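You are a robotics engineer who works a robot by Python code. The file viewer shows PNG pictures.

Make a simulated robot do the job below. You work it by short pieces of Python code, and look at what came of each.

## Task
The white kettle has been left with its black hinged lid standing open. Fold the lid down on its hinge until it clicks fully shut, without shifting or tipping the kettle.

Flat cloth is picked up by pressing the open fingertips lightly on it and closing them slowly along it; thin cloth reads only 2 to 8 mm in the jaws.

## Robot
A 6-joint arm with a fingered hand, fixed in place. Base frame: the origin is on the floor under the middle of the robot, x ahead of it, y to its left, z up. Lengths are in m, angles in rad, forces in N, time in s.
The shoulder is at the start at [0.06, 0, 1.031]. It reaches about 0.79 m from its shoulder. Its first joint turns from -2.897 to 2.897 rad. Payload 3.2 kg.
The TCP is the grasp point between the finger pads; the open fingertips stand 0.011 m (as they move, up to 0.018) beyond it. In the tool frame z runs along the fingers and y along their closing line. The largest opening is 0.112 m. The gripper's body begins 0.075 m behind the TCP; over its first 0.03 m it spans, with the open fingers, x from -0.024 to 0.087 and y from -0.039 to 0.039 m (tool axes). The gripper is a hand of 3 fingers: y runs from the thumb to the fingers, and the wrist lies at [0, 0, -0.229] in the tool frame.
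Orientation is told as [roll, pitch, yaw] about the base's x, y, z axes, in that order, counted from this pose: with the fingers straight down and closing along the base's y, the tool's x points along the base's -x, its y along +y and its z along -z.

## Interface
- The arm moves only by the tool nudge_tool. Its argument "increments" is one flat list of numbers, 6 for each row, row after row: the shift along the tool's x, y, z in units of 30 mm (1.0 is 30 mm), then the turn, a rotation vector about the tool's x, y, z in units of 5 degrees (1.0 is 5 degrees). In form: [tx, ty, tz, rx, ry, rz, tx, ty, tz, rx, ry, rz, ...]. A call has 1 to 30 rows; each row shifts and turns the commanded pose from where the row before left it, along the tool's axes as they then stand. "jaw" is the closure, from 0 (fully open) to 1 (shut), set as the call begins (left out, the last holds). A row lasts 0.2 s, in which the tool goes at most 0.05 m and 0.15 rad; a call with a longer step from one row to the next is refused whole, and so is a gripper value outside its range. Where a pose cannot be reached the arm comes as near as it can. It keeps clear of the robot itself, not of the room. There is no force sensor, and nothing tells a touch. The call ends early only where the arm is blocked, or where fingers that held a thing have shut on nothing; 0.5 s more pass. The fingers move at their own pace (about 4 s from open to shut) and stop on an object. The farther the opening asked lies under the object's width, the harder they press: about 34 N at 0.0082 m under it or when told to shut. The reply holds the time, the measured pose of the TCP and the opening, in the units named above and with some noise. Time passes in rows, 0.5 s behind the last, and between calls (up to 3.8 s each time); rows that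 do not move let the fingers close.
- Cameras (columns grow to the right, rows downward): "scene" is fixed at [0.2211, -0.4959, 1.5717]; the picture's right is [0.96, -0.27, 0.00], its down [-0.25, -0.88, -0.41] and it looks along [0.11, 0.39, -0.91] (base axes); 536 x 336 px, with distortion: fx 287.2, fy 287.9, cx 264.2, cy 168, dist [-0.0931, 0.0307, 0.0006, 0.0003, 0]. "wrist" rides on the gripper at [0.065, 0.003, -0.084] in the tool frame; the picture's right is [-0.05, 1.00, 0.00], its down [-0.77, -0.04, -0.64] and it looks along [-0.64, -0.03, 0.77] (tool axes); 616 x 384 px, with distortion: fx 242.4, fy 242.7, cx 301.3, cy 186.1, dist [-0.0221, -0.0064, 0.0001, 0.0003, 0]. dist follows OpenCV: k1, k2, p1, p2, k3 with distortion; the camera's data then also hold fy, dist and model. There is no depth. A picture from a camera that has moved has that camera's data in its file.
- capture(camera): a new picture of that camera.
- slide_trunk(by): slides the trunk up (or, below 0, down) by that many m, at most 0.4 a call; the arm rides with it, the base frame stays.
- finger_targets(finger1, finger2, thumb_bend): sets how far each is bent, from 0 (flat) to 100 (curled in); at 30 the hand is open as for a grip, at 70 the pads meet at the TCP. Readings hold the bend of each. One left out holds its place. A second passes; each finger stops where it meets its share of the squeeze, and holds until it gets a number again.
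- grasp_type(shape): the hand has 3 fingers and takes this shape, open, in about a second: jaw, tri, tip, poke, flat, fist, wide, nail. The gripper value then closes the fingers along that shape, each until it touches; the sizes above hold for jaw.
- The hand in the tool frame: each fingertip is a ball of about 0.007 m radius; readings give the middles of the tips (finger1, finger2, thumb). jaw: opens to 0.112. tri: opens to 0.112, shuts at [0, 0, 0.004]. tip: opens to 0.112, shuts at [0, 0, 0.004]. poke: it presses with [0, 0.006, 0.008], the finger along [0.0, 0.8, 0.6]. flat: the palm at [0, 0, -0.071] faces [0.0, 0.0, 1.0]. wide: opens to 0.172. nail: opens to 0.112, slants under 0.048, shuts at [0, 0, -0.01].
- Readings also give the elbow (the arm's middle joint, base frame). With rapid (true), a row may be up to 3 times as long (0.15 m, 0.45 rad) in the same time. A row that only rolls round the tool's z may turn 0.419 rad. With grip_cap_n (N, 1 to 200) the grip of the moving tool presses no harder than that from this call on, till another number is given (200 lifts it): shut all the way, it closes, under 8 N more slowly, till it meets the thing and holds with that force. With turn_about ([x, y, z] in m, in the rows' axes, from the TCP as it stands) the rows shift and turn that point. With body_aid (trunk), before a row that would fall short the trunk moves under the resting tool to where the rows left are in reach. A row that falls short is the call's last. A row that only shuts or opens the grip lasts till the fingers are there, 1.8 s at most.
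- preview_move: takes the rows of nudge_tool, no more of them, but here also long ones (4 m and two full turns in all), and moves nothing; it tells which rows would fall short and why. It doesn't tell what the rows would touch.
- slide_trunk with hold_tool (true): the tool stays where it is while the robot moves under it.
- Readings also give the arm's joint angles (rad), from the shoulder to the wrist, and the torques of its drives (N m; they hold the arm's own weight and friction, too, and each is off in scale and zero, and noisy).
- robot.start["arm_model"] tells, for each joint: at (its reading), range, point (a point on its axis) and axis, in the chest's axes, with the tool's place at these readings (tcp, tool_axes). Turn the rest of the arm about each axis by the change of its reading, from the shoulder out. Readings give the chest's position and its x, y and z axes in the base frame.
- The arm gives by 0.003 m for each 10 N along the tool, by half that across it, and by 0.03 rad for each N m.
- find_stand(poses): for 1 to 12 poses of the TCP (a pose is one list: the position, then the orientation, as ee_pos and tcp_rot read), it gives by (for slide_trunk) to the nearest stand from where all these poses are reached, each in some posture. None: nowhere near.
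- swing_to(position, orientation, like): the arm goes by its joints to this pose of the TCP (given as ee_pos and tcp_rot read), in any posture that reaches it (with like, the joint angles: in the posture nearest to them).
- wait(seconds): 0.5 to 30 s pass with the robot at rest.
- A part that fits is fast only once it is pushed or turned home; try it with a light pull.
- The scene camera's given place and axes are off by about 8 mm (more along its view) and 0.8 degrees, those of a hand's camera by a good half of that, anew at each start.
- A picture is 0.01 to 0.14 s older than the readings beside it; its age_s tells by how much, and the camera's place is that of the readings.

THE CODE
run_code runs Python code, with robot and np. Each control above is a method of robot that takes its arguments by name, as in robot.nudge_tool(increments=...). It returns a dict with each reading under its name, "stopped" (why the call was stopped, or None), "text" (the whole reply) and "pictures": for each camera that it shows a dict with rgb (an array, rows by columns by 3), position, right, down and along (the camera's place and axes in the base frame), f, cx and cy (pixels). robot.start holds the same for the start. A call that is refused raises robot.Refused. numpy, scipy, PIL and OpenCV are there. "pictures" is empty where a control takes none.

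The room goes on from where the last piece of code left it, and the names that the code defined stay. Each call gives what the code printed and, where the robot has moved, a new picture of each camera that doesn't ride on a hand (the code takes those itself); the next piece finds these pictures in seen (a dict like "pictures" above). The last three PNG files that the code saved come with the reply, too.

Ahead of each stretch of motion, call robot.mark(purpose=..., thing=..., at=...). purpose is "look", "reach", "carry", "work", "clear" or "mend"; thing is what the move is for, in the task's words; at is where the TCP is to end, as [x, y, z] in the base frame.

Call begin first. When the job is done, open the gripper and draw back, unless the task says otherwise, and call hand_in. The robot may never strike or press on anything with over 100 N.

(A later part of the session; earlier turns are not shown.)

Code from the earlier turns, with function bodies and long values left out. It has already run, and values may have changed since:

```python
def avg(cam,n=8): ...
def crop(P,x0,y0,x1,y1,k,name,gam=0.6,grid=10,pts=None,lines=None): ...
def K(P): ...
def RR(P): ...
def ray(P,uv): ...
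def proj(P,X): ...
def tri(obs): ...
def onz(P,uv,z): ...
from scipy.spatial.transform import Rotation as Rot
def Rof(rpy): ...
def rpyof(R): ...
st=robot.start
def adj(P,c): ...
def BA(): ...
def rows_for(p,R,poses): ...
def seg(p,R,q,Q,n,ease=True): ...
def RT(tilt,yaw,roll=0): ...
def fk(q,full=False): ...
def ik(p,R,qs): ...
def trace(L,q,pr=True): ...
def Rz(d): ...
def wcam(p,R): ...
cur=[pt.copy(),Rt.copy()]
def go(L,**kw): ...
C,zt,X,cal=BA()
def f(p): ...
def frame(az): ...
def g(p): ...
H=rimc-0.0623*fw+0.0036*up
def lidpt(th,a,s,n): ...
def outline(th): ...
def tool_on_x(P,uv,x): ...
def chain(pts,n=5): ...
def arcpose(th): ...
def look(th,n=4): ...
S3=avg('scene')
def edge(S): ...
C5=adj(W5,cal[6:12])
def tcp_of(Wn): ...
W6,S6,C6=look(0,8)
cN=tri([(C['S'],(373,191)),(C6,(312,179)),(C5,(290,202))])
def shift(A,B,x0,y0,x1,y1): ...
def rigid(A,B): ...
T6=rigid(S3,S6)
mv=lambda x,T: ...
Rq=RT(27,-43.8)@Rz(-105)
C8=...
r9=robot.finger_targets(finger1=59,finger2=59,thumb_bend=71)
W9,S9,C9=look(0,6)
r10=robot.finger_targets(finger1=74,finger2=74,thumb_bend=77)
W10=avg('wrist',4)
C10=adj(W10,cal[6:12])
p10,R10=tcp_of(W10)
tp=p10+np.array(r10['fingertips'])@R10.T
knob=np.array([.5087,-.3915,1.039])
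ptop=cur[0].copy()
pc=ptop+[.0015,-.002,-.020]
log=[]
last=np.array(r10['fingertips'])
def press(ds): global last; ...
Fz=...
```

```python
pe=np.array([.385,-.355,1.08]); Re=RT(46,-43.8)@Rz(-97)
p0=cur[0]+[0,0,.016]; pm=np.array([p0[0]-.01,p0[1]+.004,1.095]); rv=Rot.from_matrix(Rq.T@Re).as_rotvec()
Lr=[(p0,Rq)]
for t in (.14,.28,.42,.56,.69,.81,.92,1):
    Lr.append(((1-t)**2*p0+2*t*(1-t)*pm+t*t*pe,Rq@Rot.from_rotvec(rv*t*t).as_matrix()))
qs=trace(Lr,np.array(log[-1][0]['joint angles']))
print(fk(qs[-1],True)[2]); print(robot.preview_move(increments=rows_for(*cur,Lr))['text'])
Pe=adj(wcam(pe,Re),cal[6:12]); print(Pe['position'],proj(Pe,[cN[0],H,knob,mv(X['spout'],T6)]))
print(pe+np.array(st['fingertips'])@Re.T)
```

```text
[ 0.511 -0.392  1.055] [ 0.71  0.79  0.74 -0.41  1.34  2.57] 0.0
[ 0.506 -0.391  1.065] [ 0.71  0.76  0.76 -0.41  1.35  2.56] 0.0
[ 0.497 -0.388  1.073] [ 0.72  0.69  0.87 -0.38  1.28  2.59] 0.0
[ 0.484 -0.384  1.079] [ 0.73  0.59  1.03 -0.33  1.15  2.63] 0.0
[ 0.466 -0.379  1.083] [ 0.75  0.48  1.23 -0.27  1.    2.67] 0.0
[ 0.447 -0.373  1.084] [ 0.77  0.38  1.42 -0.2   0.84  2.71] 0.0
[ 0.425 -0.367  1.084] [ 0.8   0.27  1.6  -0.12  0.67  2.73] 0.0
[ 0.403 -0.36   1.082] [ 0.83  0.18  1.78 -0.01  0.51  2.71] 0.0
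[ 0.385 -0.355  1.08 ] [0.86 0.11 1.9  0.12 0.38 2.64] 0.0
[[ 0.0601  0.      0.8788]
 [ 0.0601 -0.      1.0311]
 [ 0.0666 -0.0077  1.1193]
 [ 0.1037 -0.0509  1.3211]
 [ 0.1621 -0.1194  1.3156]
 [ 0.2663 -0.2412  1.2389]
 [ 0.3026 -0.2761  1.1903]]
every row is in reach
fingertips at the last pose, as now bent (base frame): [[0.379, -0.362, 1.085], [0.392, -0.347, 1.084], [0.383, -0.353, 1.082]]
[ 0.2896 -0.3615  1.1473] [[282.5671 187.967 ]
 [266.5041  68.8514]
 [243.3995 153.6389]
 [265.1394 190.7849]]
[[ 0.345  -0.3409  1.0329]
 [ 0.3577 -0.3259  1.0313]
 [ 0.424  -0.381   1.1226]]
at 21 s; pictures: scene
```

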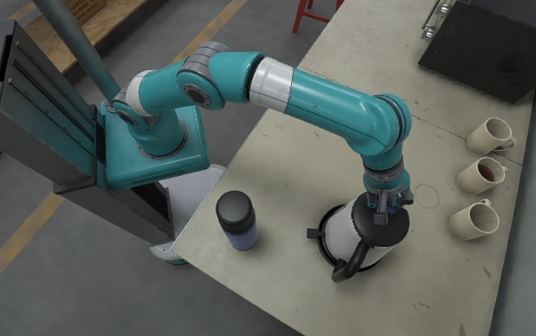

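```python
robot.mark(purpose='clear',thing='kettle lid',at=pe.tolist())
r12=go(Lr)
r13=robot.grasp_type(shape='jaw'); print(r13['text'])
W13=avg('wrist',10); S13=avg('scene'); C13=adj(W13,cal[6:12]); print(edge(S13)); T13=rigid(S3,S13)
crop(W13,0,0,616,384,2,'w.png',gam=.7,grid=0)
crop(W13,200,45,340,215,8,'wc.png',gam=.5,grid=10)
crop(S13,295,175,425,295,9,'sc.png')
```

```text
t: 22.9
ee_pos: [0.3848, -0.3553, 1.0828]
tcp_rot: [-0.804, 0.085, 0.892]
grip_width: 0.0
shape: fingers
bend: [76.0, 76.0, 77.0]
fingertips: [[0.0107, -0.0024, -0.0015], [-0.0099, -0.0024, -0.002], [0.0002, 0.0025, -0.0017]]
joint angles: [0.866, 0.113, 0.0, 1.895, 0.136, 0.391, 2.627]
joint torques: [-0.23, -6.7, -0.3, -3.72, -0.04, -0.37, -0.04]
elbow: [0.1023, -0.0512, 1.3196]
joints allow a turn about the tool's z of: [0.349, -5.585]
trunk travel left (down, up): [-0.514, 0.076]
chest position: [0.0001, -0.0004, 1.0298]
chest axes: [[1.0, 0.0, 0.0], [0.0, 1.0, 0.0], [0.0, 0.0, 1.0]]
cmd [ 0.385 -0.355  1.08 ] [-0.7991  0.0878  0.8914] err [-0.0002 -0.0003  0.0028]
t: 23.8
ee_pos: [0.385, -0.3556, 1.0826]
tcp_rot: [-0.799, 0.085, 0.891]
grip_width: 0.1122
shape: jaw
bend: [32.0, 32.0, 31.0]
fingertips: [[0.0098, 0.0604, 0.0072], [-0.0105, 0.0608, 0.0059], [0.0005, -0.0619, 0.0044]]
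joint angles: [0.866, 0.115, 0.0, 1.892, 0.131, 0.396, 2.63]
joint torques: [-0.38, -6.98, -0.36, -3.59, 0.04, -0.45, -0.05]
elbow: [0.1042, -0.0518, 1.3213]
trunk travel left (down, up): [-0.514, 0.076]
chest position: [-0.0, -0.0004, 1.0298]
chest axes: [[1.0, 0.0, 0.0001], [0.0, 1.0, 0.0], [-0.0001, 0.0, 1.0]]
[406.39 407.55 408.35 409.12 409.1  408.01]
shift [ 0.0044 -0.0036 -3.8016] res [-0.0001 -0.0001 -0.0006 -0.0001  0.0006  0.0002  0.0001 -0.0001]
at 24 s; pictures: scene, w.png, wc.png, sc.png
```

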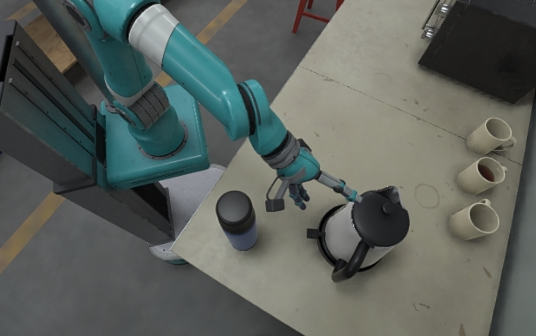

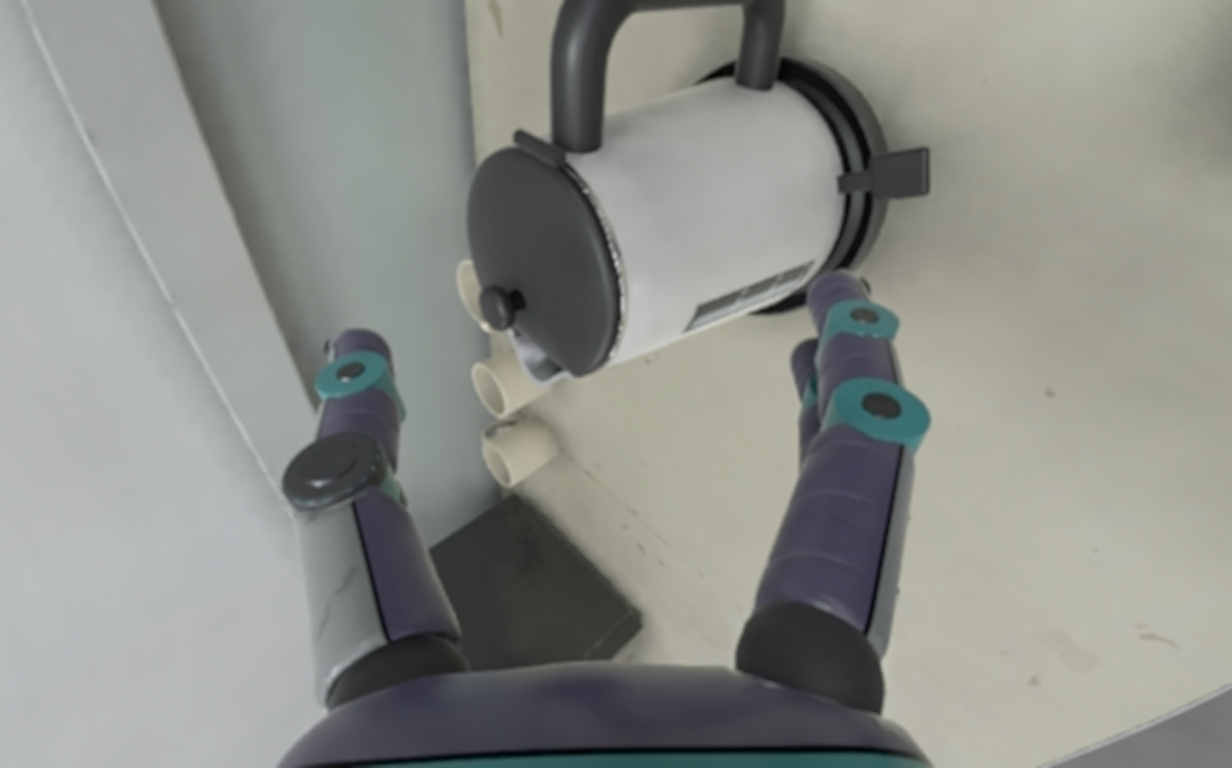

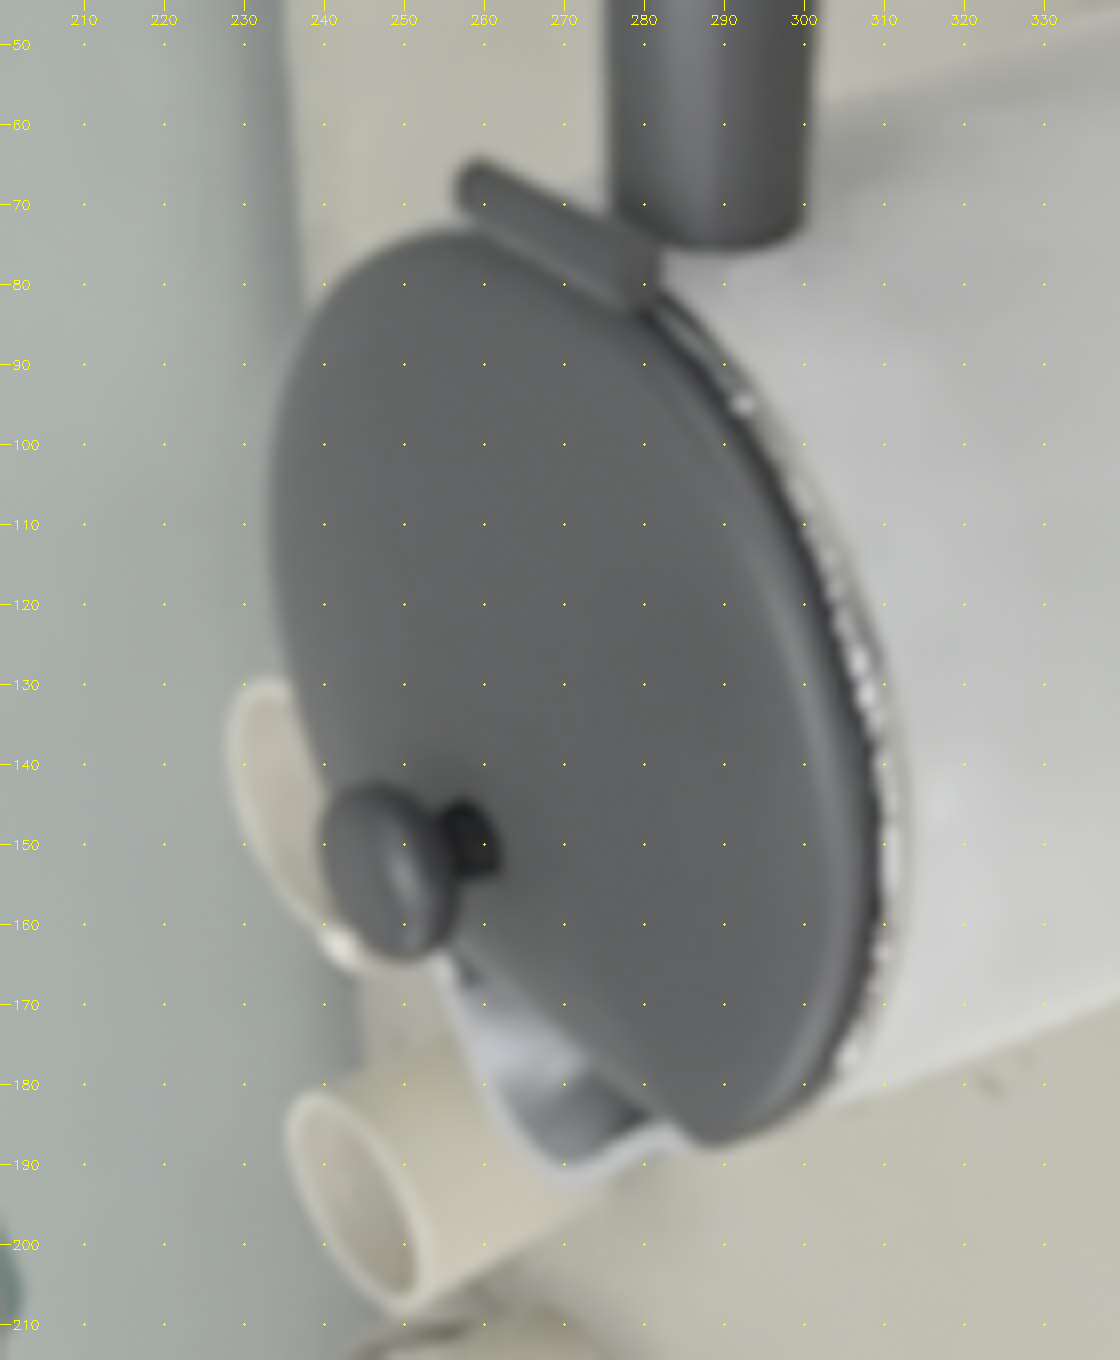

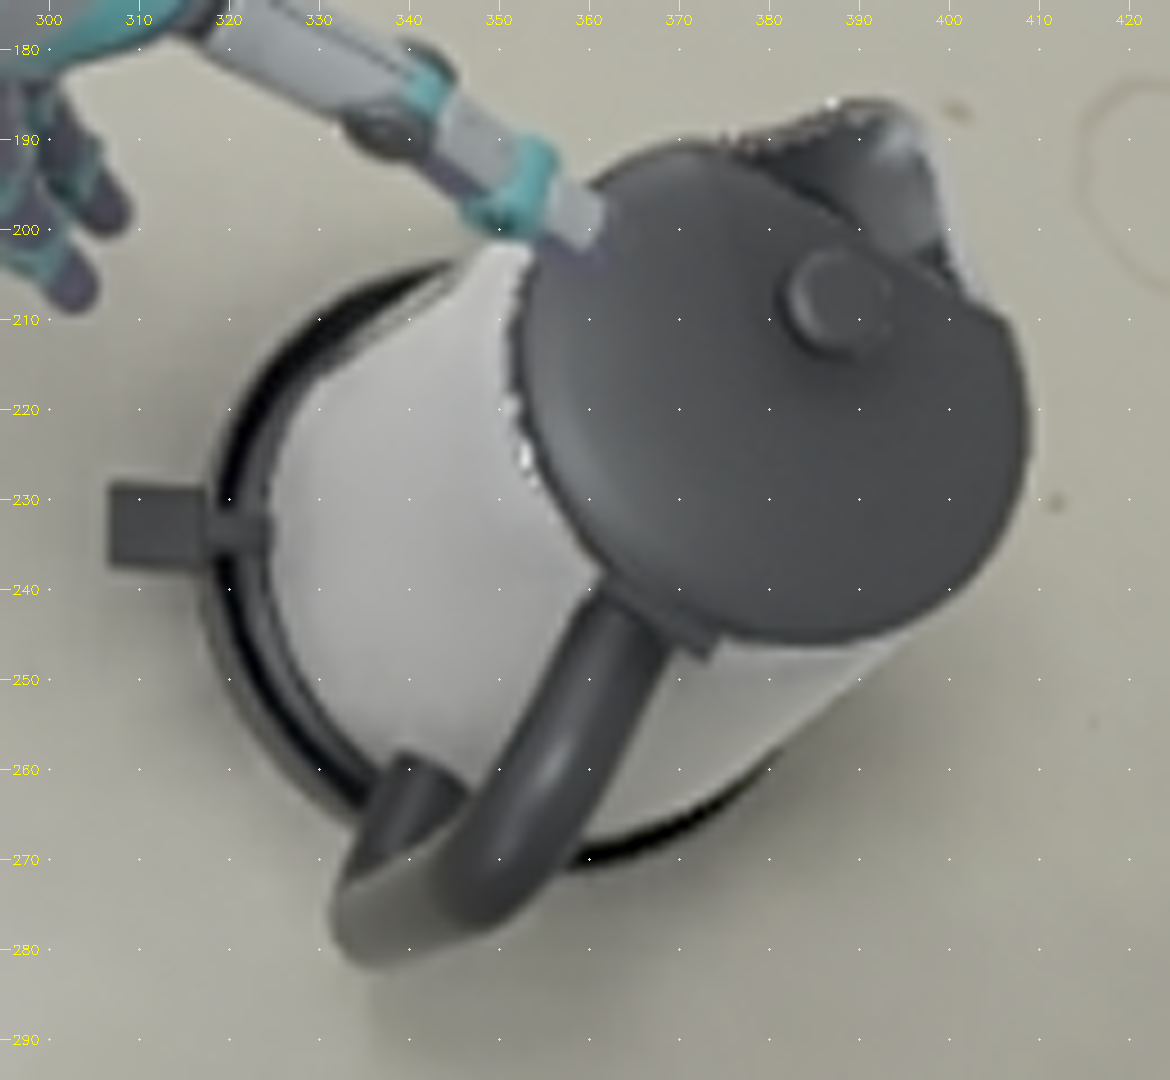

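Request:
hand_in()

```text
Handed in.
```

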